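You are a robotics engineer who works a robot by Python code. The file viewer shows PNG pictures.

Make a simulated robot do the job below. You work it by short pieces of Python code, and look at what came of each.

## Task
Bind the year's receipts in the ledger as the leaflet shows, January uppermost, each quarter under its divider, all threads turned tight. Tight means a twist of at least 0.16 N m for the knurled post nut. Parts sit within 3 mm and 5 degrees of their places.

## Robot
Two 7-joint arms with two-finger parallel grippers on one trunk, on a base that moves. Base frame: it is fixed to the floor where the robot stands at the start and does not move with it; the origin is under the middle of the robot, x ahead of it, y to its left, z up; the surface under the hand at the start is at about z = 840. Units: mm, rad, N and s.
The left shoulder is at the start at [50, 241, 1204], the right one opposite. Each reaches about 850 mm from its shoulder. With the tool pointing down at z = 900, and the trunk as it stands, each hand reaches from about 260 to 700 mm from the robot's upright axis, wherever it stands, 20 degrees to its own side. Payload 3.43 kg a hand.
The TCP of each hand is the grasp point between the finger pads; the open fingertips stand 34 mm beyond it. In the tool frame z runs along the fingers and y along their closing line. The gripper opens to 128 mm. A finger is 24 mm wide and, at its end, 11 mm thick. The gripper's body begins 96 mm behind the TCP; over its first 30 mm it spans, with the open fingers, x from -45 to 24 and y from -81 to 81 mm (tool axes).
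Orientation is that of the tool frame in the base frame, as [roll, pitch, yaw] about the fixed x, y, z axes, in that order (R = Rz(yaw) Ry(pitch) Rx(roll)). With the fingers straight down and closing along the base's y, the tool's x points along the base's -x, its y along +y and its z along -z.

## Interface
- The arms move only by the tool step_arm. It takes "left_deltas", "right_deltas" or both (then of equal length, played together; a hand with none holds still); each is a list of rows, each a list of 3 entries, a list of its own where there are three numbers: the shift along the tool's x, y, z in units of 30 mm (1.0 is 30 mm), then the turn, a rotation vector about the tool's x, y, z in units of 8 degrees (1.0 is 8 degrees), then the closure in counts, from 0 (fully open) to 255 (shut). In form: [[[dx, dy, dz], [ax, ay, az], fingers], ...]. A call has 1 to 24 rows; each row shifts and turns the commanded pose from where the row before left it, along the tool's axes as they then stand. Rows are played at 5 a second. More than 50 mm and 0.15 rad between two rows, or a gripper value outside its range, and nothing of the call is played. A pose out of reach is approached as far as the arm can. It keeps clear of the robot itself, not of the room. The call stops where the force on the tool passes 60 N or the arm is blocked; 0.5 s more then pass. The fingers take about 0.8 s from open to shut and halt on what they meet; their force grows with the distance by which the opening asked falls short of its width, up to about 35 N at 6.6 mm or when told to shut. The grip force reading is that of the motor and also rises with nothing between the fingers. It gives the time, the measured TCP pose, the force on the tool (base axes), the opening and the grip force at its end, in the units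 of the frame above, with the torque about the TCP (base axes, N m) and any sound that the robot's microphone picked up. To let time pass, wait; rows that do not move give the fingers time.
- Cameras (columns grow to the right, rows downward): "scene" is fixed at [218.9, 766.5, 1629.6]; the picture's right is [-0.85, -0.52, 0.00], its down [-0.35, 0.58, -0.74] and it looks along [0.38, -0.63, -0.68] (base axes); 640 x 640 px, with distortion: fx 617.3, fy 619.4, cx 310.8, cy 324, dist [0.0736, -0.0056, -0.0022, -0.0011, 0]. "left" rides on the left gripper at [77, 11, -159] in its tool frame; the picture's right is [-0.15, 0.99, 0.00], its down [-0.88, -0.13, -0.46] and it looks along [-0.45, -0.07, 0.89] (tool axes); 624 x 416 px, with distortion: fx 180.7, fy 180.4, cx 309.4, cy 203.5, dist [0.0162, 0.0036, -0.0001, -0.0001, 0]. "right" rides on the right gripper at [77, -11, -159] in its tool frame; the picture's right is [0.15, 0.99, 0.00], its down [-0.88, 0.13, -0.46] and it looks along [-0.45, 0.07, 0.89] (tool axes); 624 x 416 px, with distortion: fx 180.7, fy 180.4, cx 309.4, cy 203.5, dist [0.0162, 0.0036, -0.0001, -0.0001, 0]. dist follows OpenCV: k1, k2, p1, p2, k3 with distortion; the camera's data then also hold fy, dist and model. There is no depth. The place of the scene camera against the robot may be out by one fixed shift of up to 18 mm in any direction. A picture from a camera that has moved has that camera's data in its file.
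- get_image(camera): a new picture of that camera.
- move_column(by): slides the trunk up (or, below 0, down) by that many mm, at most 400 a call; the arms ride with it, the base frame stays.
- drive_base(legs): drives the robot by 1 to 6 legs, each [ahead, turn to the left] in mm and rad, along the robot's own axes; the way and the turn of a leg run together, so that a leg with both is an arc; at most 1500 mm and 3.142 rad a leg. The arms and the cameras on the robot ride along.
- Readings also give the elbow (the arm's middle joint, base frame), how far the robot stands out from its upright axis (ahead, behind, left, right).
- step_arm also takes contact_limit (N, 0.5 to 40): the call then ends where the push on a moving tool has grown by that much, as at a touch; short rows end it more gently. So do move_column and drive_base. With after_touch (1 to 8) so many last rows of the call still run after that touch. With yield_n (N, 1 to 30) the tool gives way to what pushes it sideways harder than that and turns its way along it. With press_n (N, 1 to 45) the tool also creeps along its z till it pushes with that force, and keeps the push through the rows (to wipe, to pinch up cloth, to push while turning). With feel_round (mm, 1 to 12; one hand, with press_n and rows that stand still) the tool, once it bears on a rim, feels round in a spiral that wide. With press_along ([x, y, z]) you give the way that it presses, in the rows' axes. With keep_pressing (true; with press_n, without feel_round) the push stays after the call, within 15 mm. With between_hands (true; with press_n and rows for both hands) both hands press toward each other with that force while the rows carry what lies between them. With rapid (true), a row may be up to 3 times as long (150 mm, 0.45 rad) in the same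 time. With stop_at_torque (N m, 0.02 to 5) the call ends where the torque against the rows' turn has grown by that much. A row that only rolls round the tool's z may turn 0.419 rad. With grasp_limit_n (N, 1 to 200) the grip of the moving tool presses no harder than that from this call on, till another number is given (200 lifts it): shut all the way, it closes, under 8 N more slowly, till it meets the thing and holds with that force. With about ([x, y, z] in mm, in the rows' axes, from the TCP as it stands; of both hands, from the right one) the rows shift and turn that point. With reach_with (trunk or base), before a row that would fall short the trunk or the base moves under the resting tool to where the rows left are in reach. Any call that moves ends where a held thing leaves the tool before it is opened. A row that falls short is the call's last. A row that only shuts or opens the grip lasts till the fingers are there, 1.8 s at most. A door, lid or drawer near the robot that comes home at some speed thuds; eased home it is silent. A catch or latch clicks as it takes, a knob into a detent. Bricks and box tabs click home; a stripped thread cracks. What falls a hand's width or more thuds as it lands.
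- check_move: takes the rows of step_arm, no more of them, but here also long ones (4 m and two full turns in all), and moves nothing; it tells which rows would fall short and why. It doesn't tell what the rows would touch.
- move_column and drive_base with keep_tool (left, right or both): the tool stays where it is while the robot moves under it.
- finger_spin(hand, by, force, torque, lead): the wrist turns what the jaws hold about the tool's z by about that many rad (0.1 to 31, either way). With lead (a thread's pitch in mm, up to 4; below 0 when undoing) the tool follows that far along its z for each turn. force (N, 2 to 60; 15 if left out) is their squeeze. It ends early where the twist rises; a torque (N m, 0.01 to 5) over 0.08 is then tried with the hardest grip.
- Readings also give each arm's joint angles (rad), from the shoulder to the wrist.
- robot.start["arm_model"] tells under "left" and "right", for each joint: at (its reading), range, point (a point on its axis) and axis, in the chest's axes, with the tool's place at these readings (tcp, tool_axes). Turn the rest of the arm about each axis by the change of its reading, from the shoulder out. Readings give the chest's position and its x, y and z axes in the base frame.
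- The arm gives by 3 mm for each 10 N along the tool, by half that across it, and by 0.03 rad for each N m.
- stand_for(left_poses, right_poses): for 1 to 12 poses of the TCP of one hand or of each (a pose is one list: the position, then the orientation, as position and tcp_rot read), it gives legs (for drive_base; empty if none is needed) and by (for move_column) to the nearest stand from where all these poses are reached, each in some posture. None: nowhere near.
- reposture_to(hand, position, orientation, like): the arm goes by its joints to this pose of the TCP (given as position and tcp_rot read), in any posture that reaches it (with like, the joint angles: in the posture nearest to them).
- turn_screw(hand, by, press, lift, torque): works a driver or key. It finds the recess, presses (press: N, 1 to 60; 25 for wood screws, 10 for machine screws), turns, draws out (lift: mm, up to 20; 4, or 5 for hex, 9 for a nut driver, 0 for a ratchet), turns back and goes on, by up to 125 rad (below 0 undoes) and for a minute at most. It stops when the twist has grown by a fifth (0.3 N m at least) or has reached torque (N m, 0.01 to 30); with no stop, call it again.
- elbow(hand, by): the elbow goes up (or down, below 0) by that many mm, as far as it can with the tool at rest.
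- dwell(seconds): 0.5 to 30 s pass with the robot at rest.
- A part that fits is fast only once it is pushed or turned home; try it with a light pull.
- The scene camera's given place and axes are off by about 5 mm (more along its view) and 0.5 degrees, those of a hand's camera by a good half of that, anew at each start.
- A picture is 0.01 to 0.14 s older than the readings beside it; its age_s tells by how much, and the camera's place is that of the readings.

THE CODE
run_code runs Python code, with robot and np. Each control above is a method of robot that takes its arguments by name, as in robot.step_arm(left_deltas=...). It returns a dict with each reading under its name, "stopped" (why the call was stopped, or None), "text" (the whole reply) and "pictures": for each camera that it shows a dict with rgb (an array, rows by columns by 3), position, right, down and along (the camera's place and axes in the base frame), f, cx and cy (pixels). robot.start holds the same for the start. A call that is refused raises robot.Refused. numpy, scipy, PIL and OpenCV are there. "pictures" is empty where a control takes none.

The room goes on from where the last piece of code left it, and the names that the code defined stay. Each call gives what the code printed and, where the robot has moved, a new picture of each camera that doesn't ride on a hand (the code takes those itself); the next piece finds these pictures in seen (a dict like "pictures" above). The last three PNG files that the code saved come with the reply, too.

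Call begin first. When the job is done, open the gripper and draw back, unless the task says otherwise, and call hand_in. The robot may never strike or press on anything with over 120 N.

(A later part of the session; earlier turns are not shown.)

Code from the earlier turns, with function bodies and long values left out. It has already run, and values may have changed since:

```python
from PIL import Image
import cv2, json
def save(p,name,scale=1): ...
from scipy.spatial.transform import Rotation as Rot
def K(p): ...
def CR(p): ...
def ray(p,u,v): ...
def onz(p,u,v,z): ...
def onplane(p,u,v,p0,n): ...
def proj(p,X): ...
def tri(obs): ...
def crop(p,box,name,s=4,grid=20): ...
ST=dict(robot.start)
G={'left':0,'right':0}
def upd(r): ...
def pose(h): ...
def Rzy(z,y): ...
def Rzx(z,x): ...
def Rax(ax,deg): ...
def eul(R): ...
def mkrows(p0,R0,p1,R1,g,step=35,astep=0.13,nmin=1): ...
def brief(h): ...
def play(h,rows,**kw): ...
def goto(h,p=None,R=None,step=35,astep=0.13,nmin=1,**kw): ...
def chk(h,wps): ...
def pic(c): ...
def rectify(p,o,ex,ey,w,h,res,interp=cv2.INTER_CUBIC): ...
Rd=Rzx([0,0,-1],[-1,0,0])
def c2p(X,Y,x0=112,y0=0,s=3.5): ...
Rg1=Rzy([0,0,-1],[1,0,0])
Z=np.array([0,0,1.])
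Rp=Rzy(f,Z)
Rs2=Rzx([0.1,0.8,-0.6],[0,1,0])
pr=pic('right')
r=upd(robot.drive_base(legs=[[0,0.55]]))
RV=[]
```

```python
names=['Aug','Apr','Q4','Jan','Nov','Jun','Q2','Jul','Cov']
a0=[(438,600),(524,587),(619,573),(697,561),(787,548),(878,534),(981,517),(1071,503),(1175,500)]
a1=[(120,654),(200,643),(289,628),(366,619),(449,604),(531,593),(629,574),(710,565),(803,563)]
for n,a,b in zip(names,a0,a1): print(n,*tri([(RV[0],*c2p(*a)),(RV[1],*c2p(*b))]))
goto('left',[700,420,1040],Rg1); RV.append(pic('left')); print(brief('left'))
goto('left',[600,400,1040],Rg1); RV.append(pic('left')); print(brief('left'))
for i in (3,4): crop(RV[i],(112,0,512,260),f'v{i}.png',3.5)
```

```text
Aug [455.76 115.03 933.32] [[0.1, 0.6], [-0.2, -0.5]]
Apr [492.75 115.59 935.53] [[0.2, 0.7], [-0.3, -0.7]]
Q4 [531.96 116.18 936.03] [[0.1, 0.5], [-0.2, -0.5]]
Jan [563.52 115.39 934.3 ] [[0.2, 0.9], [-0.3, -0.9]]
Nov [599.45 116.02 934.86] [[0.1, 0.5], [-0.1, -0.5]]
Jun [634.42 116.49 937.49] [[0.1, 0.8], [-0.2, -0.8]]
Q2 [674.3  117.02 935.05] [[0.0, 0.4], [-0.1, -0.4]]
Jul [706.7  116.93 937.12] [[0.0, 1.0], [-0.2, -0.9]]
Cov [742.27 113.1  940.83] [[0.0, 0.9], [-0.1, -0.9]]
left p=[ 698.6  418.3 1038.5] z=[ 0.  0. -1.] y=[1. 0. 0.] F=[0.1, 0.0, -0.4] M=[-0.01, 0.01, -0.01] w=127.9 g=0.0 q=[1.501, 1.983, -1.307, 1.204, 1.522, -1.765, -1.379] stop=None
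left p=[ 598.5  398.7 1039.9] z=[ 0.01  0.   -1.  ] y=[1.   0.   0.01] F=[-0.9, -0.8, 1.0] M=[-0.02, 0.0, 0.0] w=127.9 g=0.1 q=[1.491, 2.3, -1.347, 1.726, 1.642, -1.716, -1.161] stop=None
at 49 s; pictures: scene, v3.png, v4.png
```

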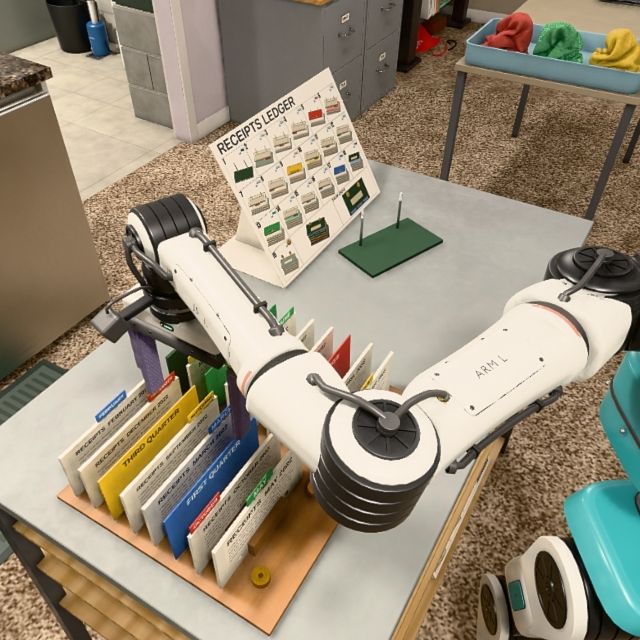

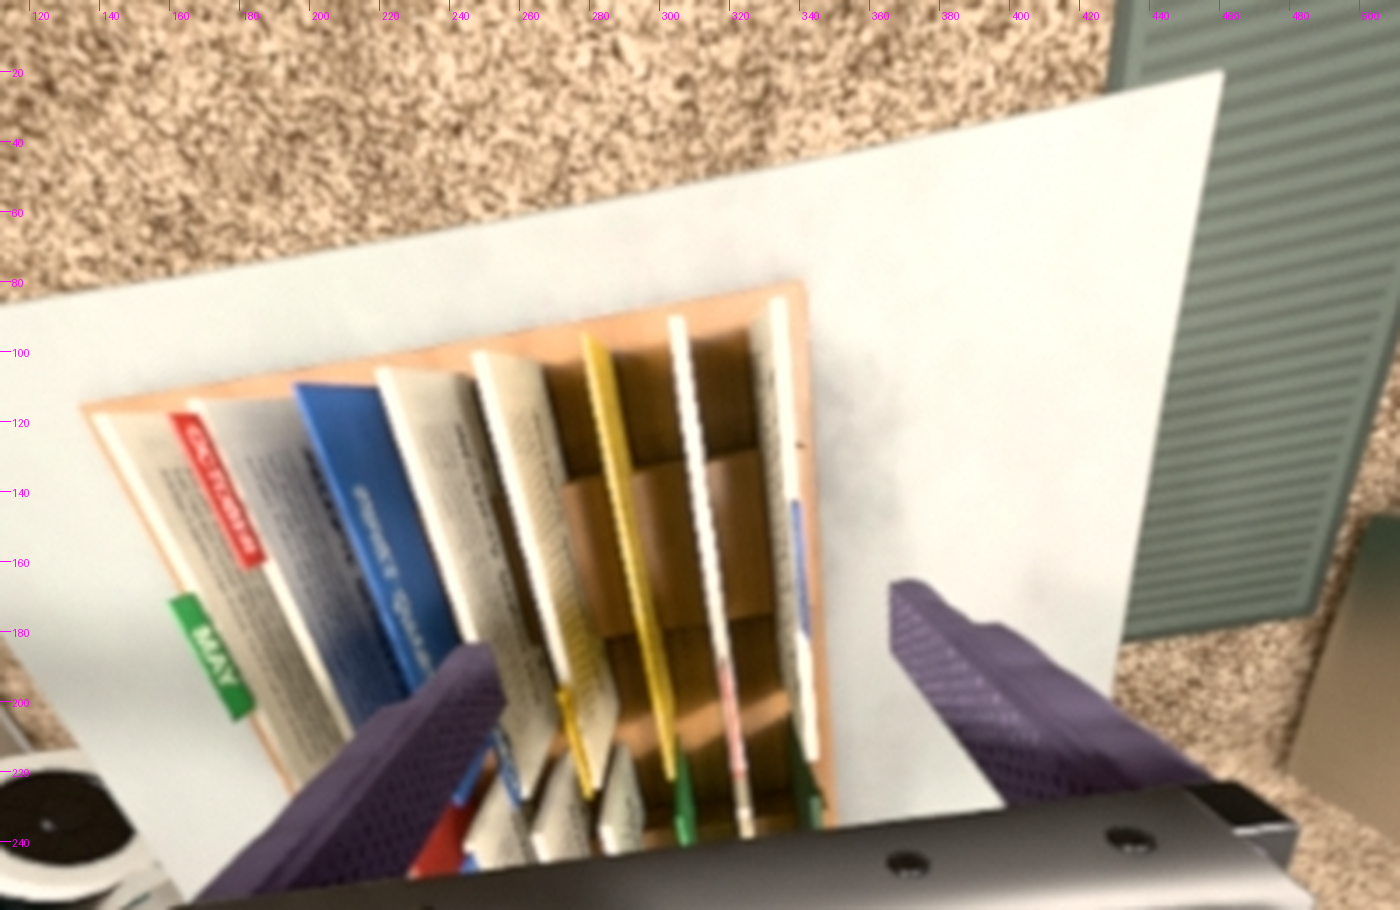

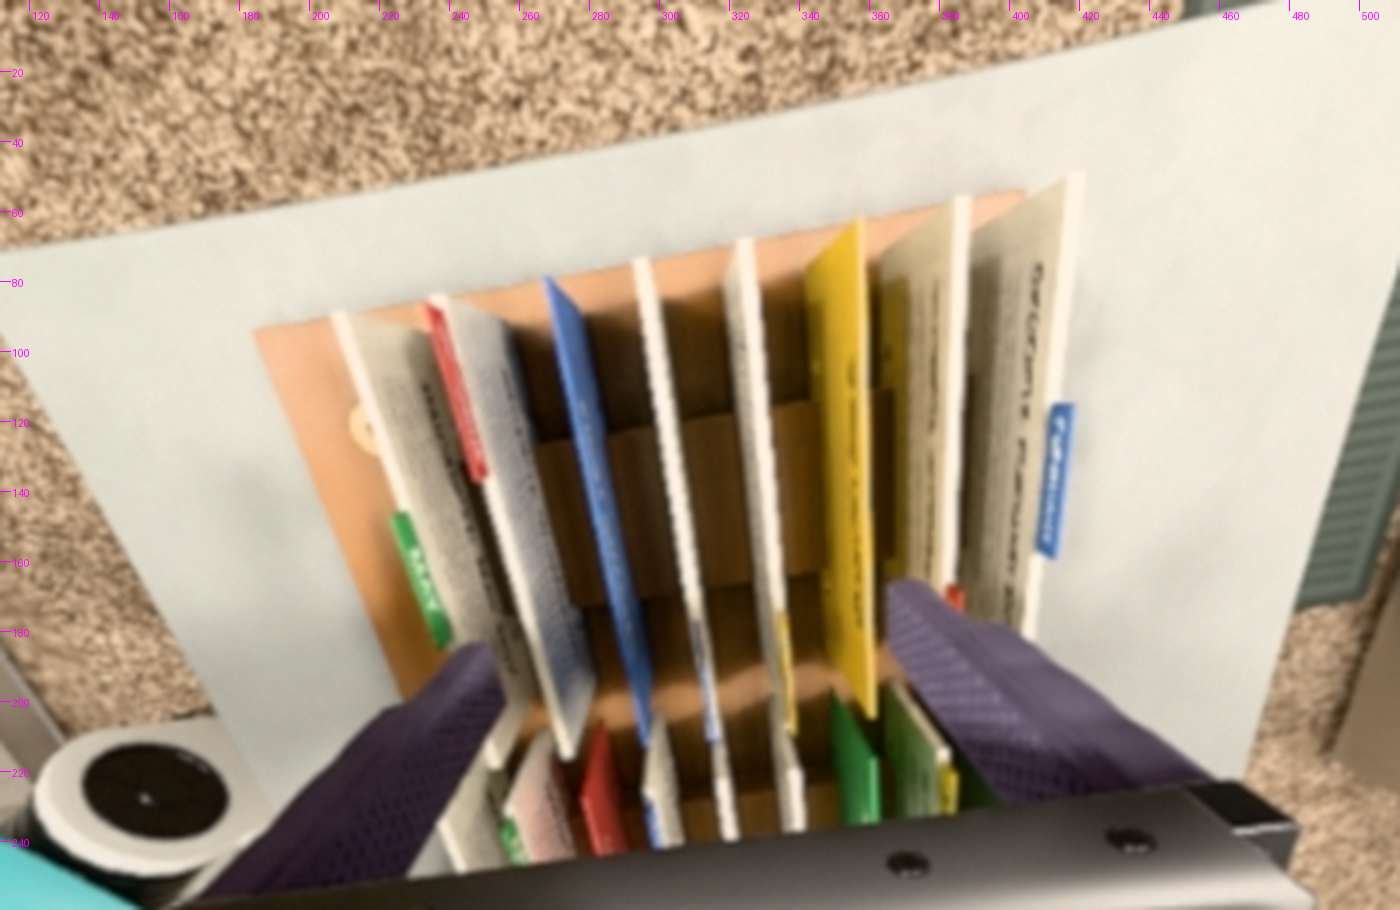

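```python
namesL=['May','Oct','Q1','Mar','Sep','Q3','Dec','Feb']
a3=[(103,415),(198,402),(298,384),(385,369),(480,352),(586,334),(676,317),(777,298)]
a4=[(339,313),(439,295),(548,277),(640,258),(745,239),(862,218),(963,196),(1076,172)]
for n,a,b in zip(namesL,a3,a4): print(n,*tri([(RV[3],*c2p(*a)),(RV[4],*c2p(*b))]))
for n,a,b in [('May',(228,667),(495,768)),('Oct',(305,654),(567,758)),('Q1',(394,641),(645,746)),('Q3',(638,607),(873,716))]: print(n,*tri([(RV[2],*c2p(*a)),(RV[4],*c2p(*b))]))
print('Feb',*tri([(RV[2],*c2p(798,581)),(RV[3],*c2p(811,760))]))
def err(h,p,R):
    p0,R0=pose(h); return np.array(p)-p0,Rot.from_matrix(R@R0.T).as_rotvec()*1000
tp=np.array([707,425,1010.])
for i in range(5):
    goto('left',tp,Rg1); print(*err('left',tp,Rg1),ST['t'])
for i in range(2):
    play('left',[[[0,0,0],[0,0,0],0]]); print('zero',*err('left',tp,Rg1),ST['t'])
```

```text
May [491.1  517.86 931.48] [[-0.1, -0.1], [0.1, 0.1]]
Oct [528.11 517.73 932.44] [[-0.3, -0.4], [0.3, 0.5]]
Q1 [567.02 518.01 932.55] [[-0.0, -0.0], [0.0, 0.1]]
Mar [599.65 518.69 931.43] [[-0.2, -0.3], [0.1, 0.3]]
Sep [635.96 518.77 932.55] [[-0.0, -0.1], [0.0, 0.1]]
Q3 [675.25 518.58 933.36] [[0.0, 0.1], [-0.0, -0.1]]
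Dec [707.85 518.98 934.65] [[-0.0, -0.0], [0.0, 0.0]]
Feb [743.46 519.35 934.71] [[-0.0, -0.0], [0.0, 0.1]]
May [492.71 328.43 934.89] [[-0.1, 0.1], [0.0, -0.1]]
Oct [529.23 329.81 936.45] [[-0.1, 0.3], [0.1, -0.2]]
Q1 [567.02 328.82 932.59] [[-0.2, 0.4], [0.1, -0.4]]
Q3 [675.91 330.02 935.44] [[-0.1, 0.2], [0.1, -0.2]]
Feb [742.99 333.3  940.98] [[0.1, -0.0], [-0.1, 0.0]]
[-0.9 -0.4  2.5] [  8.   -12.59  -0.15] 50.4
[-0.1 -0.4 -1.8] [-4.    5.59  0.81] 51.0
[-0.4  0.4  1.8] [ 1.   -2.59 -0.2 ] 51.5
[-1.2 -1.4 -1. ] [ 1.   -2.59 -0.2 ] 52.1
[ 0.9 -0.3  0.8] [-3.01  6.59 -2.19] 52.6
zero [ 0.8 -0.4  0.9] [-3.    6.59 -0.19] 52.9
zero [ 0.8 -0.2  0.8] [-3.    6.59 -0.19] 53.2
at 53 s; pictures: scene
```

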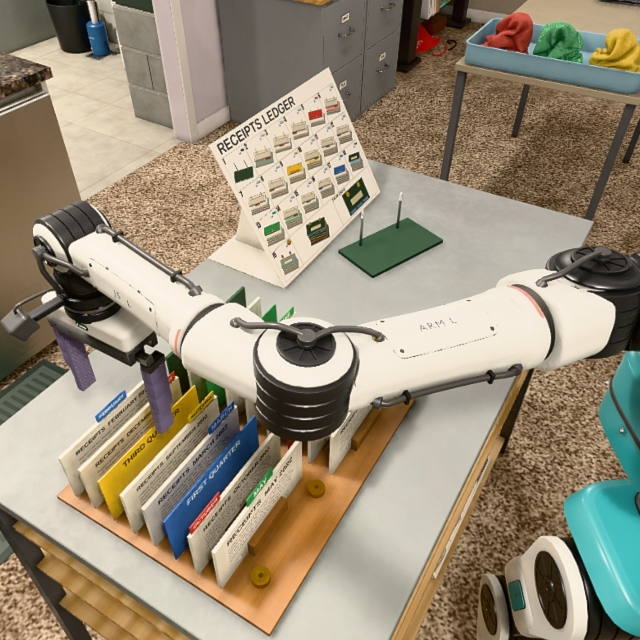

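```python
CMD={h:pose(h) for h in ('left','right')}
def sync(h): CMD[h]=pose(h)
def blend(h,p,R,k):
    pm,Rm=pose(h)
    CMD[h]=(p+k*(pm-p),Rot.from_rotvec(k*Rot.from_matrix(Rm@R.T).as_rotvec()).as_matrix()@R)
def path(h,wps,step=35,astep=0.13,nmin=1,k=0.35,hold=0,**kw):
    p0,R0=CMD[h];rows=[]
    for w in wps:
        p=p0 if w[0] is None else np.array(w[0],float); R=R0 if w[1] is None else w[1]
        rows+=mkrows(p0,R0,p,R,G[h],step,astep,nmin); p0,R0=p,R
    rows+=[[[0,0,0],[0,0,0],G[h]]]*hold
    r=play(h,rows,**kw)
    if 'out of reach' in r['text']: print('REACH',[l for l in r['text'].split('\n') if 'reach' in l])
    if r['stopped'] or np.linalg.norm(pose(h)[0]-p0)>8: sync(h)
    else: blend(h,p0,R0,k)
    return r
def goto(h,p=None,R=None,**kw): return path(h,[(p,R)],**kw)
def fine(h,p,R,n=5,tol=0.6,atol=4):
    for i in range(n):
        goto(h,p,R,k=0.5); e,a=err(h,p,R)
        if np.linalg.norm(e)<tol and np.linalg.norm(a)<atol: break
    return e,a
def grip(h,g,n=1,**kw):
    G[h]=g; return play(h,[[[0,0,0],[0,0,0],g]]*n,**kw)
def t2w(h,X):
    p,R=pose(h); return p+np.array(X)@R.T
FP={}
for g in (0,215,255):
    grip('left',g,2); FP[g]=(pic('left'),pose('left'),ST['left_width']); w=ST['left_width']/2
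    print(g,ST['left_width'],ST['left_gripper_force'],proj(FP[g][0],t2w('left',[[12,w,34],[12,-w,34],[-12,w,34],[-12,-w,34],[12,w,-30],[12,-w,-30]])).round(1).tolist())
crop(FP[215][0],(270,140,360,250),'a.png',9,10);crop(FP[255][0],(270,140,360,250),'b.png',9,10)
grip('left',215,2)
```

```text
0 127.9 0.0 [[367.2, 169.0], [254.0, 185.0], [367.2, 189.0], [259.7, 203.4], [390.5, 192.3], [232.9, 213.1]]
215 20.2 0.1 [[318.4, 175.9], [300.5, 178.5], [320.9, 195.3], [303.9, 197.6], [321.8, 201.4], [297.0, 204.6]]
255 0.3 24.7 [[309.5, 177.2], [309.3, 177.2], [312.5, 196.4], [312.3, 196.4], [309.5, 203.0], [309.2, 203.0]]
at 58 s; pictures: scene, a.png, b.png
```

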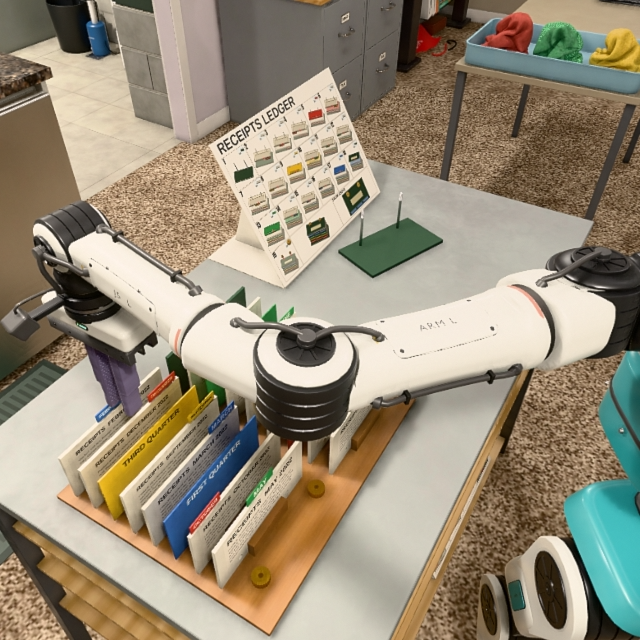

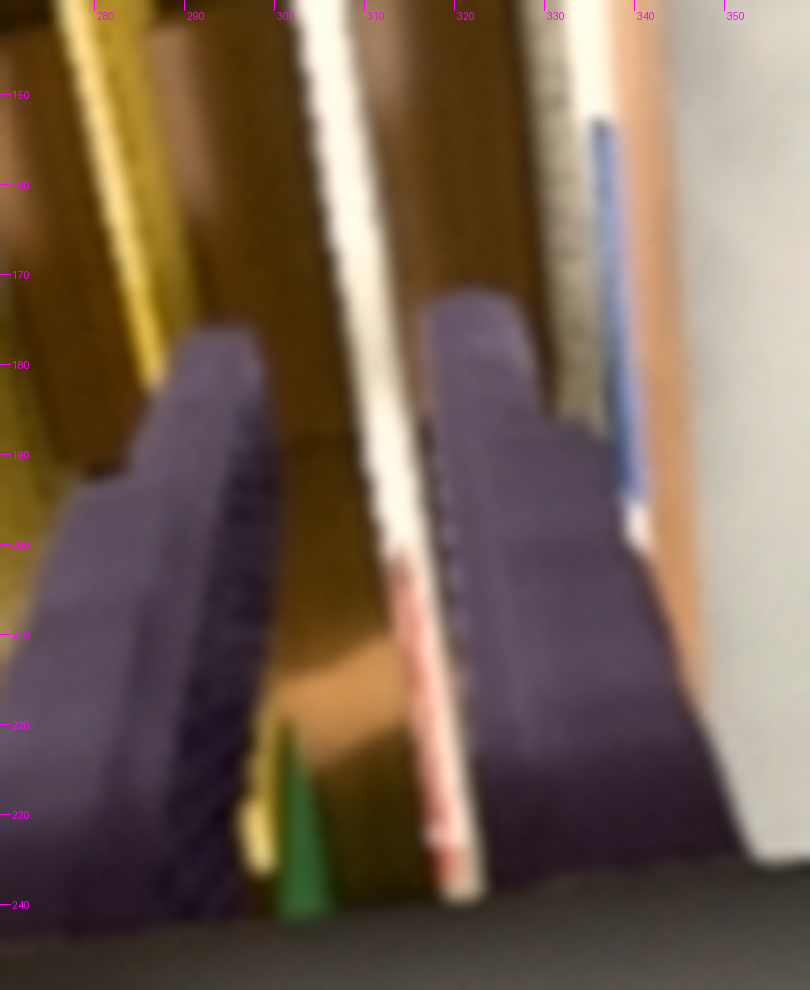

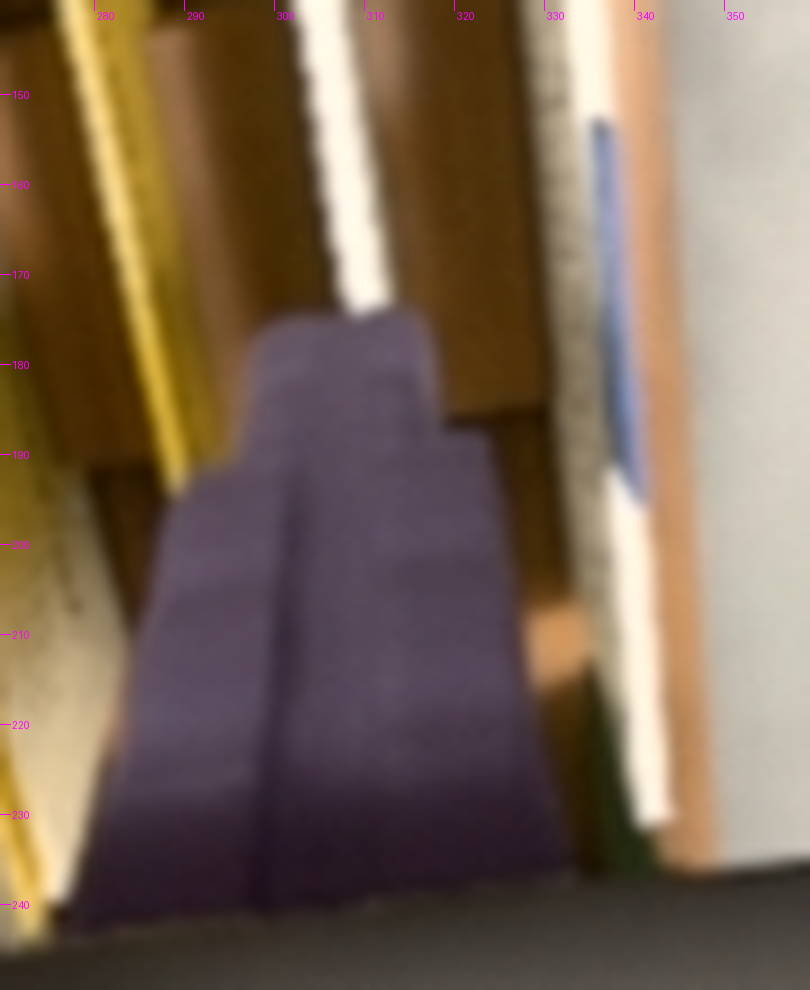

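```python
grip('left',0,1)
path('left',[([640,200,1060],Rg1),([600,-200,1040],Rg1)])
C0=np.array([630,-266,846.])
def viewpose(yaw,tilt,taz,d=165,off=25):
    R=Rax([np.cos(np.radians(taz)),np.sin(np.radians(taz)),0],tilt)@Rax([0,0,1],yaw)@Rg1
    return C0-d*R[:,2]-off*R[:,0],R
CV=[]
for args in [(0,20,-130),(40,25,-130),(80,25,-130),(80,40,-100),(40,40,-170),(0,40,-170),(-40,30,-150),(-80,25,-130),(-80,40,-170),(-40,10,-130),(0,40,-100)]:
    P,R=viewpose(*args)
    t=chk('left',[(P,R)])['text']
    if t!='every row is in reach': print(args,P,t[:110]); continue
    goto('left',P,R,hold=1); CV.append((pic('left'),pose('left'))); print(args,P,R[:,2],ST['left_joint angles'])
ims=[c[0]['rgb'][:260,112:512] for c in CV]
while len(ims)%3: ims.append(ims[0]*0)
Image.fromarray(np.vstack([np.hstack(ims[i:i+3]) for i in range(0,len(ims),3)])).save('a.png')
```

```text
(0, 20, -130) [ 586.03 -254.1  1006.55] [ 0.26 -0.22 -0.94] [1.45, 0.665, -1.295, 1.316, 1.154, -1.52, 0.009]
(40, 25, -130) [ 590.88 -238.85 1005.95] [ 0.32 -0.27 -0.91] [1.386, 0.761, -1.236, 1.484, 1.063, -1.503, 0.764]
(80, 25, -130) [ 599.65 -224.21 1004.69] [ 0.32 -0.27 -0.91] [1.304, 0.784, -1.114, 1.508, 1.018, -1.55, 1.419]
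(80, 40, -100) [ 544.41 -250.91  988.47] [ 0.63 -0.11 -0.77] [1.328, 0.536, -1.351, 1.564, 0.663, -1.778, 1.686]
(40, 40, -170) [ 626.77 -175.71  986.31] [ 0.11 -0.63 -0.77] [1.126, 1.21, -1.134, 1.662, 1.426, -0.902, 0.513]
(0, 40, -170) [ 610.58 -180.88  988.22] [ 0.11 -0.63 -0.77] [1.161, 1.201, -1.178, 1.698, 1.393, -0.897, -0.122]
(-40, 30, -150) [ 572.11 -212.71  993.17] [ 0.25 -0.43 -0.87] [1.361, 0.976, -1.323, 1.717, 1.147, -1.244, -0.538]
(-80, 25, -130) [ 553.12 -226.49  988.75] [ 0.32 -0.27 -0.91] [1.466, 0.806, -1.445, 1.639, 1.112, -1.429, -1.15]
(-80, 40, -170) [ 586.96 -165.89  972.4 ] [ 0.11 -0.63 -0.77] [1.227, 1.272, -1.335, 1.824, 1.342, -0.819, -1.401]
(-40, 10, -130) [ 591.98 -266.73 1008.49] [ 0.13 -0.11 -0.98] [1.541, 0.518, -1.381, 0.972, 1.333, -1.569, -0.862]
(0, 40, -100) [ 524.55 -272.41  975.19] [ 0.63 -0.11 -0.77] [1.447, 0.456, -1.55, 1.485, 0.78, -1.702, 0.401]
at 81 s; pictures: scene, a.png
```

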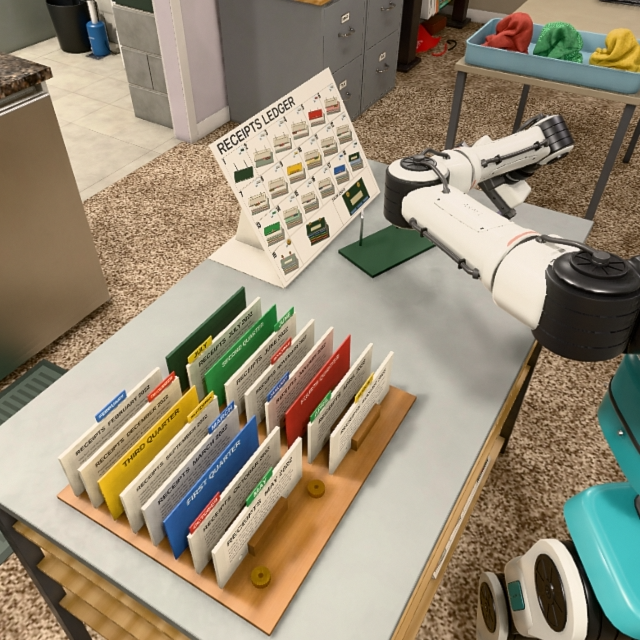

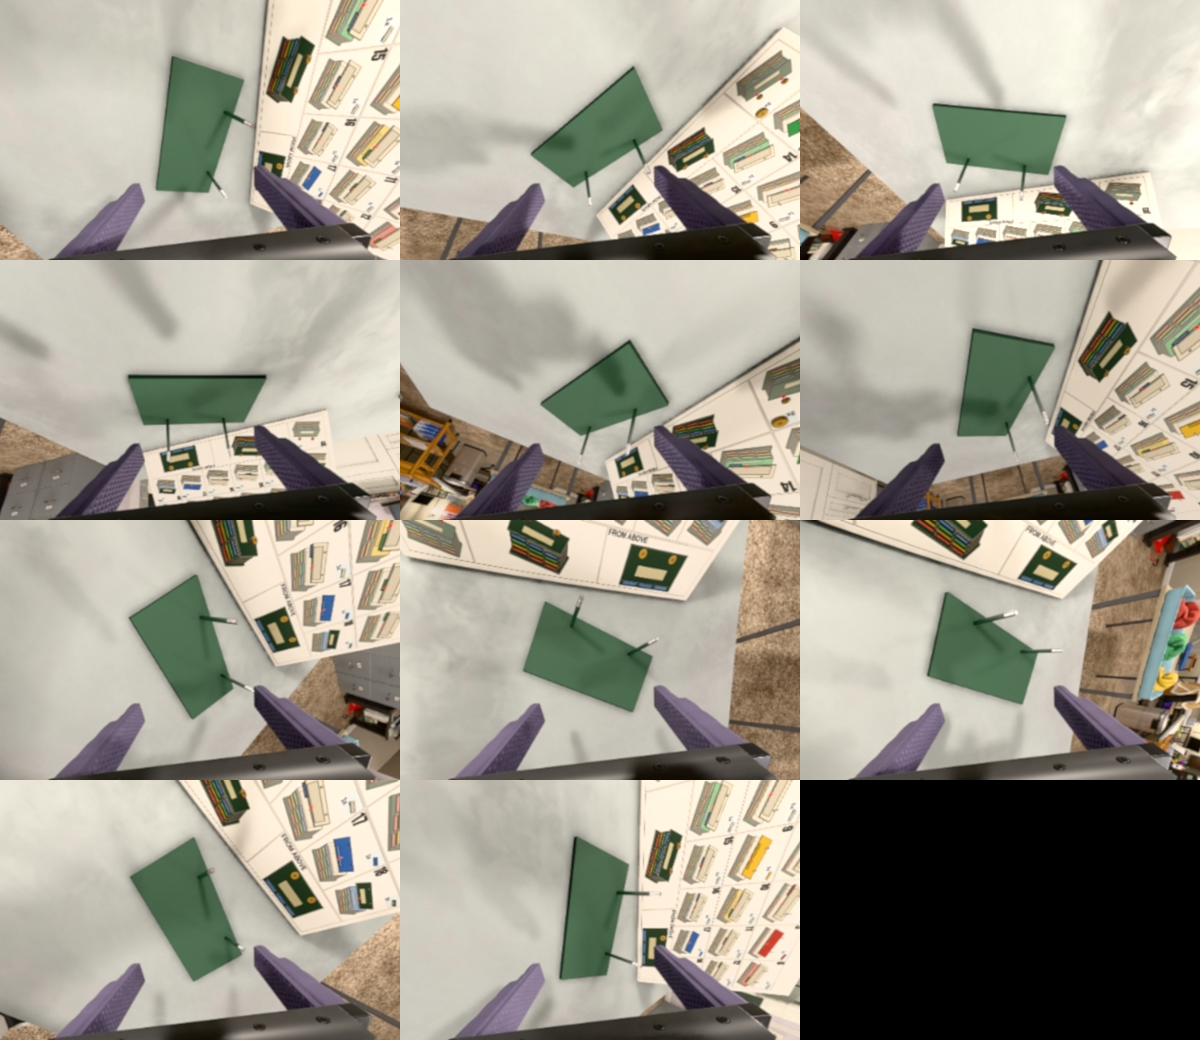

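```python
from scipy.optimize import least_squares
from scipy.ndimage import map_coordinates
def corr(p,c):
    q=dict(p);M=CR(p);q['position']=np.array(p['position'])+M@c[:3]
    M2=M@Rot.from_rotvec(np.array(c[3:6])/1000).as_matrix();q['right'],q['down'],q['along']=M2.T
    return q
def samp(img,pts): return map_coordinates(img,[pts[:,1],pts[:,0]],order=1,mode='nearest')
def model(m):
    cx,cy,zt,yaw,L,W,th,a1,b1,a2,b2=m[:11]
    ff=np.array([np.cos(np.radians(yaw)),np.sin(np.radians(yaw)),0]);uu=np.array([-ff[1],ff[0],0]);c=np.array([cx,cy,zt])
    edges=[(c+ff*W/2,uu*L/2,ff),(c-ff*W/2,uu*L/2,-ff),(c+uu*L/2,ff*W/2,uu),(c-uu*L/2,ff*W/2,-uu)]
    return edges,[c+ff*a1+uu*b1,c+ff*a2+uu*b2],th
def extract(p,m,rng=6):
    edges,posts,th=model(m);g=p['rgb'][...,0].astype(float);out=[]
    for ei,(c,d,n) in enumerate(edges):
        vis=(p['position']-c)@n>0
        for s in np.linspace(-.85,.85,14):
            X=c+s*d-(Z*th if vis else 0);a,b,cn=proj(p,[X,X+d*.01,X+n])
            t=(b-a)/np.linalg.norm(b-a);nn=np.array([-t[1],t[0]]);nn*=np.sign(nn@(cn-a))
            ss=np.arange(-rng,rng+.01,.1)
            if not(rng+1<a[0]<623-rng and rng+1<a[1]<235): continue
            v=samp(g,a+ss[:,None]*nn)
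            if v[-1]-v[0]<60: continue
            dv=np.gradient(v);dv=np.convolve(dv,np.ones(9)/9,'same');i=np.argmax(dv)
            w=np.clip(dv-dv[i]*.4,0,None)*(abs(ss-ss[i])<2.5)
            out.append((ei,vis,a+nn*(w@ss/w.sum())))
    for pi,P in enumerate(posts):
        for h in np.linspace(25,62,8):
            a,b=proj(p,[P+Z*h,P+Z*(h+1)]);t=(b-a)/np.linalg.norm(b-a);nn=np.array([-t[1],t[0]])
            ss=np.arange(-rng-2,rng+2.01,.1);v=samp(g,a+ss[:,None]*nn)
            if min(v[0],v[-1])<140 or abs(v[0]-v[-1])>25 or v.min()>min(v[0],v[-1])-50: continue
            w=np.clip(min(v[0],v[-1])-v-20,0,None)
            out.append((4+pi,0,a+nn*(w@ss/w.sum())))
    return out
def resid(x,views,E):
    c=x[:6];m=x[6:];edges,posts,th=model(m);r=[]
    for p,es in zip(views,E):
        q=corr(p,c);o=q['position'];M=CR(q)
        pts=np.array([e[2] for e in es]);n=cv2.undistortPoints(pts[:,None],K(q),np.array(q['dist'],float))[:,0]
        D=np.c_[n,np.ones(len(n))]@M.T
        for (ei,vis,_),d in zip(es,D):
            if ei<4: A=edges[ei][0]-(Z*th if vis else 0);N=np.cross(A-o,edges[ei][1]);N/=np.linalg.norm(N);N*=np.sign(N@edges[ei][2])
            else: N=np.cross(posts[ei-4]-o,Z);N/=np.linalg.norm(N)
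            r.append(180*N@d-(m[11] if ei<4 else 0))
    return np.r_[r,c[:3]/3*.5,c[3:]/5*.5]
views=[c[0] for c in CV]
x=np.r_[np.zeros(6),627.5,-266,846,-21,204,110,6,39,54.5,39,-54.5,0]
for it in range(3):
    E=[extract(corr(p,x[:6]),x[6:],6 if it==0 else 4) for p in views]
    s=least_squares(resid,x,args=(views,E),loss='soft_l1',f_scale=.5);x=s.x
    print(len(s.fun),np.std(s.fun),np.median(abs(s.fun)),x)
print(np.sqrt(np.diag(np.linalg.inv(s.jac.T@s.jac)))*np.std(s.fun))
print(model(x[6:])[1])
XL=x.copy()
q=corr(FP[255][0],x[:6]);pp,RR=FP[255][1];print(proj(q,pp+np.array([[12,0,34]])@RR.T))
```

```text
644 0.5113679768554433 0.1869295503882643 [   0.57    8.71  -20.96   -5.31    2.63    3.05  631.87 -262.6   845.34  -21.05  214.96  116.68    5.11   41.24   57.33   40.87  -57.25    0.41]
714 0.34187173085638667 0.21547309915631746 [   0.24    9.97  -21.82   -2.93    3.05    4.39  631.82 -262.51  845.6   -21.13  216.66  117.95    5.2    40.8    57.52   41.38  -57.72    0.15]
716 0.3427612680362861 0.21520429974089866 [   0.25    9.93  -21.67   -2.92    3.04    4.28  631.82 -262.51  845.59  -21.12  216.53  117.85    5.17   40.79   57.49   41.32  -57.71    0.17]
[0.52 2.75 8.36 1.53 1.81 2.24 0.09 0.12 0.37 0.16 5.5  3.08 0.53 1.08 1.44 1.08 1.47 0.22]
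[array([ 690.58, -223.57,  845.59]), array([ 649.58, -331.23,  845.59])]
[[308.52 171.21]]
at 81 s; pictures: none, as the robot has not moved
```

```python
for args,sh in [((0,40,-130,280,25),[0,0,0]),((40,40,-150,330,25),[0,0,0]),((60,30,-130,150,25),[-80,-60,0]),((60,30,-130,150,25),[20,120,0]),((-60,35,-150,300,25),[0,0,0]),((-40,25,-130,140,25),[-110,-30,0]),((-40,25,-130,140,25),[40,110,0]),((20,35,-130,130,0),[-30,0,0])]:
    P,R=viewpose(*args);P=P+sh
    t=chk('left',[(P,R)])['text']
    if t!='every row is in reach': print(args,P,t[:110]); continue
    goto('left',P,R,hold=1); CV.append((pic('left'),pose('left'))); print(args,P)
views=[c[0] for c in CV]
x=np.r_[np.zeros(6),631,-263,846,-21,204,110,6,39,54.5,39,-54.5,0]
for it in range(4):
    E=[extract(corr(p,x[:6]),x[6:],6 if it==0 else 4) for p in views]
    ok=[i for i in range(len(E)) if len(E[i])>5]
    s=least_squares(resid,x,args=([views[i] for i in ok],[E[i] for i in ok]),loss='soft_l1',f_scale=.5);x=s.x
    print(len(s.fun),np.std(s.fun),np.median(abs(s.fun)),x)
print(np.sqrt(np.diag(np.linalg.inv(s.jac.T@s.jac)))*np.std(s.fun))
print(model(x[6:])[1])
XL=x.copy()
q=corr(FP[255][0],x[:6]);pp,RR=FP[255][1];print(proj(q,pp+np.array([[12,0,34]])@RR.T))
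```

```text
(0, 40, -130, 280, 25) [ 489.25 -172.89 1070.82]
(40, 40, -150, 330, 25) [ 537.13  -96.46 1114.62]
(60, 30, -130, 150, 25) [ 511.67 -288.17  988.21]
(60, 30, -130, 150, 25) [ 611.67 -108.17  988.21]
(-60, 35, -150, 300, 25) [ 522.31 -129.48 1091.75]
(-40, 25, -130, 140, 25) [ 458.61 -277.12  972.88]
(-40, 25, -130, 140, 25) [ 608.61 -137.12  972.88]
(20, 35, -130, 130, 0) [ 542.88 -218.07  952.49]
1185 0.498054678373368 0.20667323235838916 [   2.43    1.5    -1.42   -7.82   -6.58    8.63  631.59 -262.69  845.93  -21.63  202.93  110.38    5.72   38.29   53.99   38.27  -54.04    0.15]
1198 0.35767040972390424 0.2117748183511548 [   2.5     1.53   -1.29   -7.68   -6.71    8.58  631.56 -262.69  845.94  -21.66  202.84  110.24    5.69   38.18   53.87   38.62  -54.13    0.15]
1196 0.3365704846018803 0.21122644449411074 [   2.5     1.5    -1.3    -7.77   -6.68    8.53  631.56 -262.69  845.96  -21.66  202.86  110.25    5.73   38.2    53.86   38.62  -54.12    0.14]
1196 0.33706902772760294 0.21160074422950975 [   2.5     1.5    -1.3    -7.77   -6.68    8.53  631.56 -262.69  845.96  -21.66  202.87  110.25    5.73   38.2    53.86   38.62  -54.12    0.14]
[0.21 0.22 0.24 0.59 0.62 0.57 0.07 0.07 0.2  0.05 0.32 0.3  0.29 0.21 0.12 0.2  0.14 0.09]
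[array([ 686.93, -226.73,  845.96]), array([ 647.48, -327.25,  845.96])]
[[308.16 174.63]]
at 98 s; pictures: scene
```

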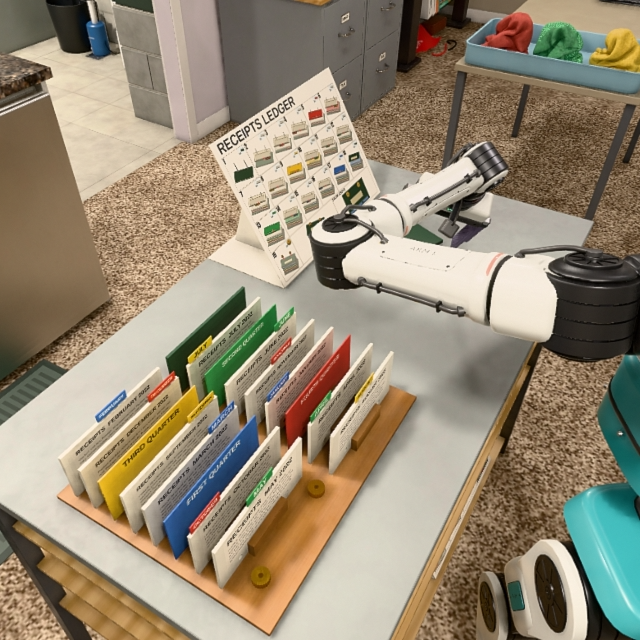

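```python
CAL={'left':XL[:6].copy(),'right':np.zeros(6)}
def cpic(h): return corr(pic(h),CAL[h])
RVc=[corr(p,CAL['left']) for p in RV]
CARD={}
for n,a,b in zip(names,a0,a1):
    X,r=tri([(RVc[0],*c2p(*a)),(RVc[1],*c2p(*b))]);print(n,X,r);CARD[n]=[X[0],X[1]+95]
for n,a,b in zip(namesL,a3,a4):
    X,r=tri([(RVc[3],*c2p(*a)),(RVc[4],*c2p(*b))]);print(n,X,r);CARD[n]=[X[0],X[1]-95]
for n,a,b in [('May',(228,667),(495,768)),('Oct',(305,654),(567,758)),('Q1',(394,641),(645,746)),('Q3',(638,607),(873,716))]: print(n,*tri([(RVc[2],*c2p(*a)),(RVc[4],*c2p(*b))]))
PL,PR=model(XL[6:])[1];PM=(PL+PR)/2;u=(PL-PR)/np.linalg.norm(PL-PR);f=np.cross(u,Z);print(PM,u,f)
grip('left',215,1)
path('left',[([580,-150,1060],Rg1),([660,200,1060],Rg1),([707.5,424,1000],Rg1)])
print(fine('left',[707.5,424,985],Rg1))
p=cpic('left');crop(p,(230,20,390,250),'a.png',5,10)
```

```text
Aug [457.24 114.27 937.15] [[0.0, 0.1], [-0.0, -0.1]]
Apr [493.98 114.4  939.04] [[0.1, 0.3], [-0.1, -0.3]]
Q4 [533.   114.52 939.23] [[0.0, 0.0], [-0.0, -0.0]]
Jan [564.42 113.34 937.21] [[0.1, 0.5], [-0.1, -0.4]]
Nov [600.27 113.55 937.49] [[0.0, 0.0], [-0.0, -0.0]]
Jun [635.23 113.62 939.8 ] [[0.0, 0.3], [-0.1, -0.3]]
Q2 [675.13 113.65 937.03] [[-0.0, -0.1], [0.0, 0.1]]
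Jul [707.61 113.18 938.8 ] [[0.0, 0.4], [-0.1, -0.4]]
Cov [743.29 108.94 942.21] [[0.0, 0.4], [-0.1, -0.4]]
May [493.08 516.57 933.89] [[0.3, 0.3], [-0.2, -0.4]]
Oct [530.02 516.06 934.68] [[0.0, 0.0], [-0.0, -0.1]]
Q1 [568.9  515.92 934.63] [[0.3, 0.4], [-0.2, -0.5]]
Mar [601.49 516.25 933.33] [[0.1, 0.2], [-0.1, -0.2]]
Sep [637.78 515.96 934.25] [[0.2, 0.4], [-0.1, -0.5]]
Q3 [677.06 515.38 934.83] [[0.2, 0.6], [-0.1, -0.7]]
Dec [709.71 515.45 935.89] [[0.2, 0.5], [-0.0, -0.6]]
Feb [745.4  515.46 935.68] [[0.1, 0.5], [-0.0, -0.6]]
May [493.09 327.31 938.28] [[-0.2, 0.5], [0.2, -0.4]]
Oct [529.55 328.27 939.6 ] [[-0.3, 0.6], [0.2, -0.6]]
Q1 [567.27 326.79 935.51] [[-0.3, 0.8], [0.3, -0.7]]
Q3 [676.22 326.75 937.84] [[-0.3, 0.6], [0.3, -0.5]]
[ 667.21 -276.99  845.96] [0.37 0.93 0.  ] [ 0.93 -0.37  0.  ]
(array([ 0.5, -0.1,  0.2]), array([ 1.  , -0.59, -2.2 ]))
at 107 s; pictures: scene, a.png
```

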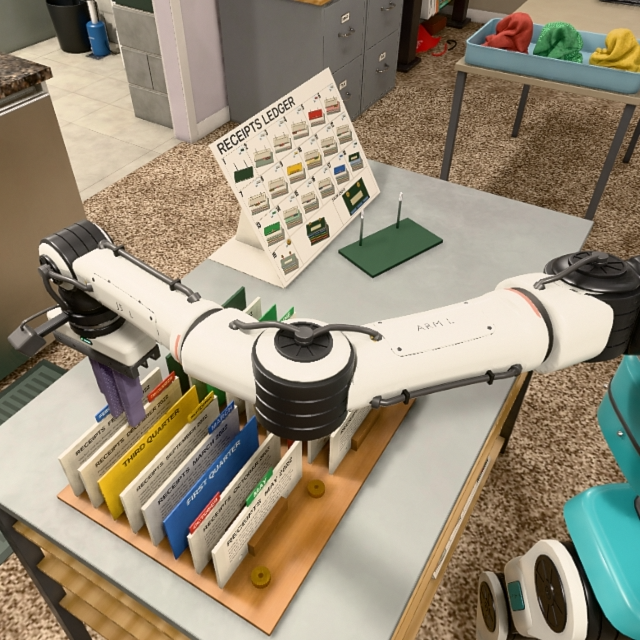

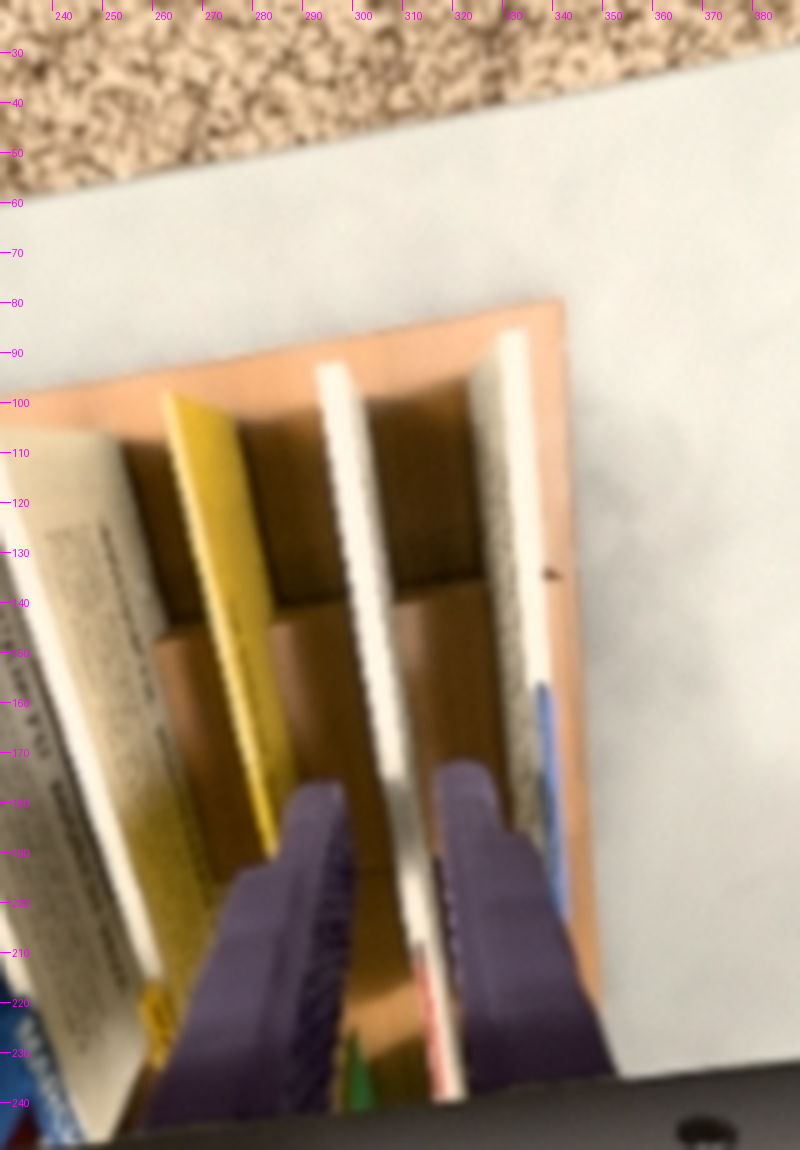

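```python
print(onz(p,295.5,92.3,936),onz(p,307.5,170,936),onz(p,318.5,238,936))
print(fine('left',[708.8,421.3,985],Rg1))
goto('left',[708.8,421.3,945],Rg1,step=10,contact_limit=5)
print(fine('left',[708.8,421.3,938],Rg1),brief('left'))
p=cpic('left');crop(p,(230,20,390,250),'a.png',4,10)
print(onz(p,295.5,92.3,936))
grip('left',255,1); print(brief('left'))
GP=pose('left')
p2=cpic('left');crop(p2,(230,20,390,250),'b.png',4,10)
```

```text
[708.63 516.63 936.  ] [707.75 437.49 936.  ] [707.3  335.04 936.  ]
(array([0.1, 0.2, 0.1]), array([-2.  , -1.59, -1.21]))
(array([-0.9,  0.6,  1.7]), array([-1.  ,  0.59, -0.2 ])) left p=[709.7 420.7 936.3] z=[ 0.  0. -1.] y=[1. 0. 0.] F=[-0.4, 0.4, -0.3] M=[0.0, -0.04, 0.03] w=20.4 g=0.0 q=[1.421, 1.953, -1.628, 1.154, 1.703, -1.415, -1.41] stop=None
[712.75 510.65 936.  ]
left p=[709.5 420.9 936.2] z=[ 0.  0. -1.] y=[1. 0. 0.] F=[0.3, 0.3, -0.2] M=[0.03, 0.01, -0.01] w=4.0 g=34.6 q=[1.421, 1.953, -1.628, 1.154, 1.703, -1.415, -1.408] stop=None
at 114 s; pictures: scene, a.png, b.png
```

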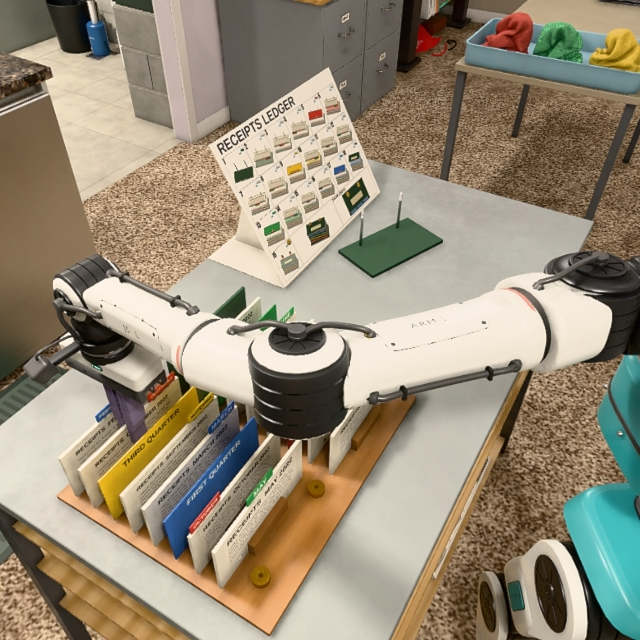

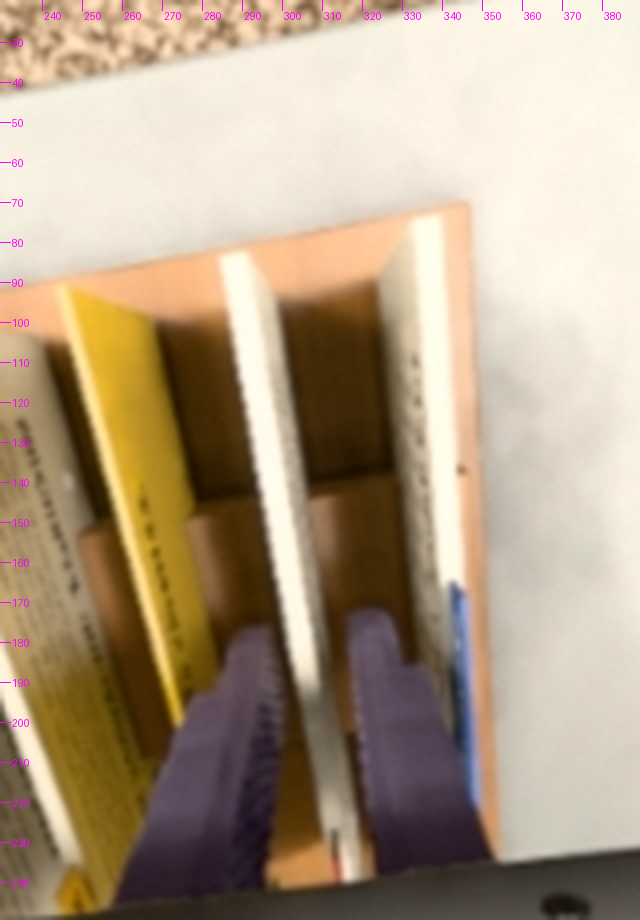

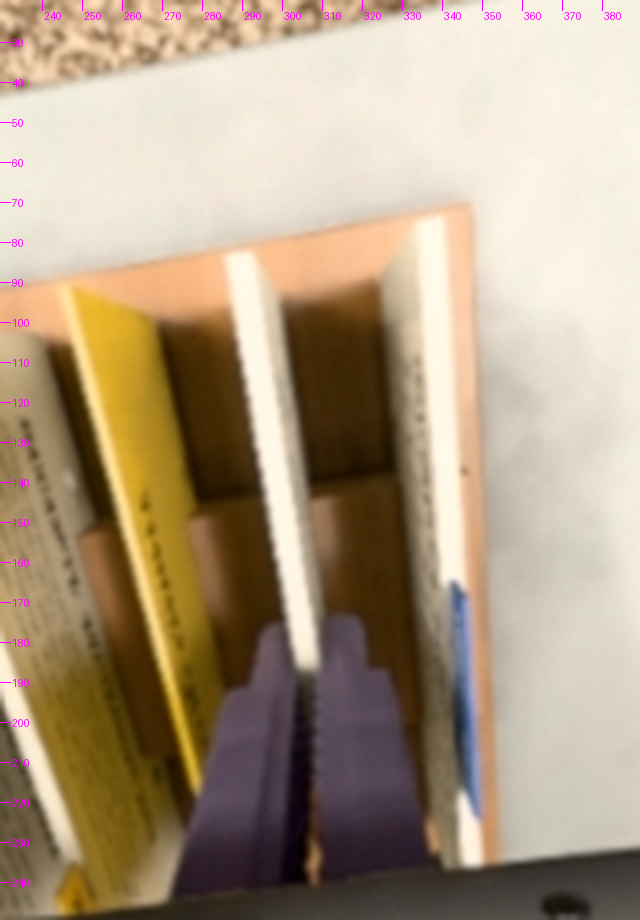

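```python
print(onz(p2,289.7,82.4,936),GP[0])
goto('left',[709.3,421,975],Rg1,step=10,contact_limit=8); print(brief('left'))
goto('left',[709.3,421,1075],Rg1,step=25,hold=3); print(brief('left'))
p3=cpic('left');crop(p3,(230,20,390,250),'b.png',4,10)
def Rplace(t): return Rzy(f*np.cos(np.radians(t))-Z*np.sin(np.radians(t)),Z)
for t,h in [(0,945),(10,900),(20,870)]:
    R=Rplace(t);P=PM*[1,1,0]+Z*h-R[:,2]*78
    print(t,P,chk('left',[([640,150,1085],Rg1),([560,-130,1070],Rplace(30)),(P,R)])['text'])
```

```text
[709.36 517.58 936.  ] [709.5 420.9 936.2]
left p=[707.4 421.6 975.8] z=[ 0.  0. -1.] y=[1. 0. 0.] F=[0.7, -0.1, -0.8] M=[0.0, -0.01, -0.01] w=4.0 g=34.6 q=[1.391, 1.974, -1.487, 1.169, 1.667, -1.522, -1.4] stop=None
left p=[ 705.5  418.9 1076.2] z=[ 0.  0. -1.] y=[1. 0. 0.] F=[0.5, -0.5, -1.7] M=[0.0, -0.01, 0.03] w=4.0 g=35.1 q=[1.29, 1.946, -1.082, 1.107, 1.562, -1.819, -1.414] stop=None
0 [ 594.6  -248.49  945.  ] every row is in reach
10 [ 595.7  -248.92  913.54] every row is in reach
20 [ 598.98 -250.21  896.68] every row is in reach
at 117 s; pictures: scene, b.png
```

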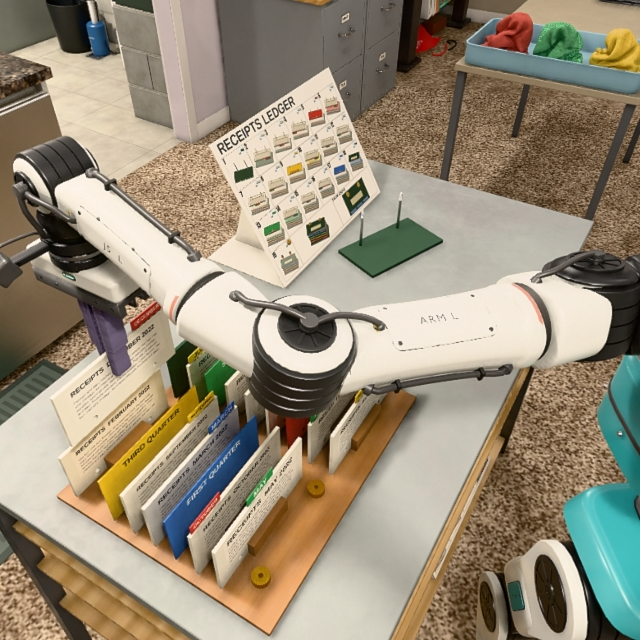

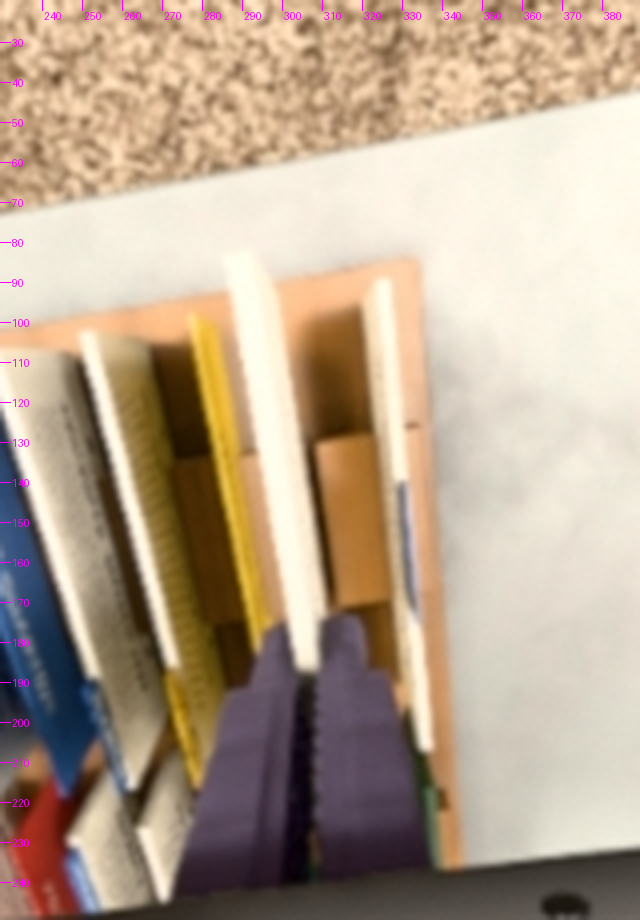

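```python
def heading(): 
    a=ST['chest axes']; return np.degrees(np.arctan2(a[1][0],a[0][0]))
def turn_to(deg):
    d=np.radians(deg-heading())
    if abs(d)<0.03: return
    old={h:pose(h) for h in CMD}
    r=upd(robot.drive_base(legs=[[0,float(d)]]))
    if r['stopped']: print('STOP',r['stopped'])
    for h in CMD: sync(h)
def column(z):
    r=upd(robot.move_column(by=float(z-ST['chest position'][2])))
    if r['stopped']: print('STOP',r['stopped'])
    for h in CMD: sync(h)
print(heading())
path('left',[([640,150,1095],Rg1),([520,-200,1120],Rax(Z,-30)@Rplace(35))]); print(brief('left'))
turn_to(-25); print(heading(),ST['chest position'],brief('left'),brief('right'))
R=Rplace(0);P=PM*[1,1,0]+Z*945-R[:,2]*78
print(chk('left',[(P+Z*50,R),(P,R)])['text'])
```

```text
55.65997356310765
left p=[ 518.3 -200.7 1120.9] z=[ 0.51 -0.65 -0.57] y=[ 0.35 -0.44  0.82] F=[-0.1, -0.4, -0.6] M=[0.04, 0.0, -0.04] w=4.0 g=35.0 q=[1.253, 1.012, -1.011, 2.21, 0.719, -1.492, -0.464] stop=None
134.0317242305762 [-3.3, 107.5, 1203.3] left p=[-201.  -465.2 1121.2] z=[-0.53 -0.63 -0.57] y=[-0.36 -0.44  0.82] F=[0.6, 0.3, -1.2] M=[0.01, -0.05, -0.03] w=4.0 g=35.0 q=[1.253, 1.012, -1.009, 2.21, 0.723, -1.494, -0.464] stop=None right p=[-451.4   79.4 1078. ] z=[ 0.  0. -1.] y=[ 0.72 -0.7   0.  ] F=[-0.4, 0.3, -0.1] M=[0.0, -0.03, 0.03] w=127.9 g=0.1 q=[1.375, 1.213, -0.929, 2.211, -1.335, 1.976, -2.112] stop=None
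left hand would fall short: row 1, 2, 3, 4, 5, 6, 7 (row 1: joint 4 at its end (1 is at the shoulder); short by 40.0 mm and 0.087 rad; another posture of the arm reaches the last pose; with reach_with the robot looks for a place from which the rows are in reach)
at 125 s; pictures: scene
```

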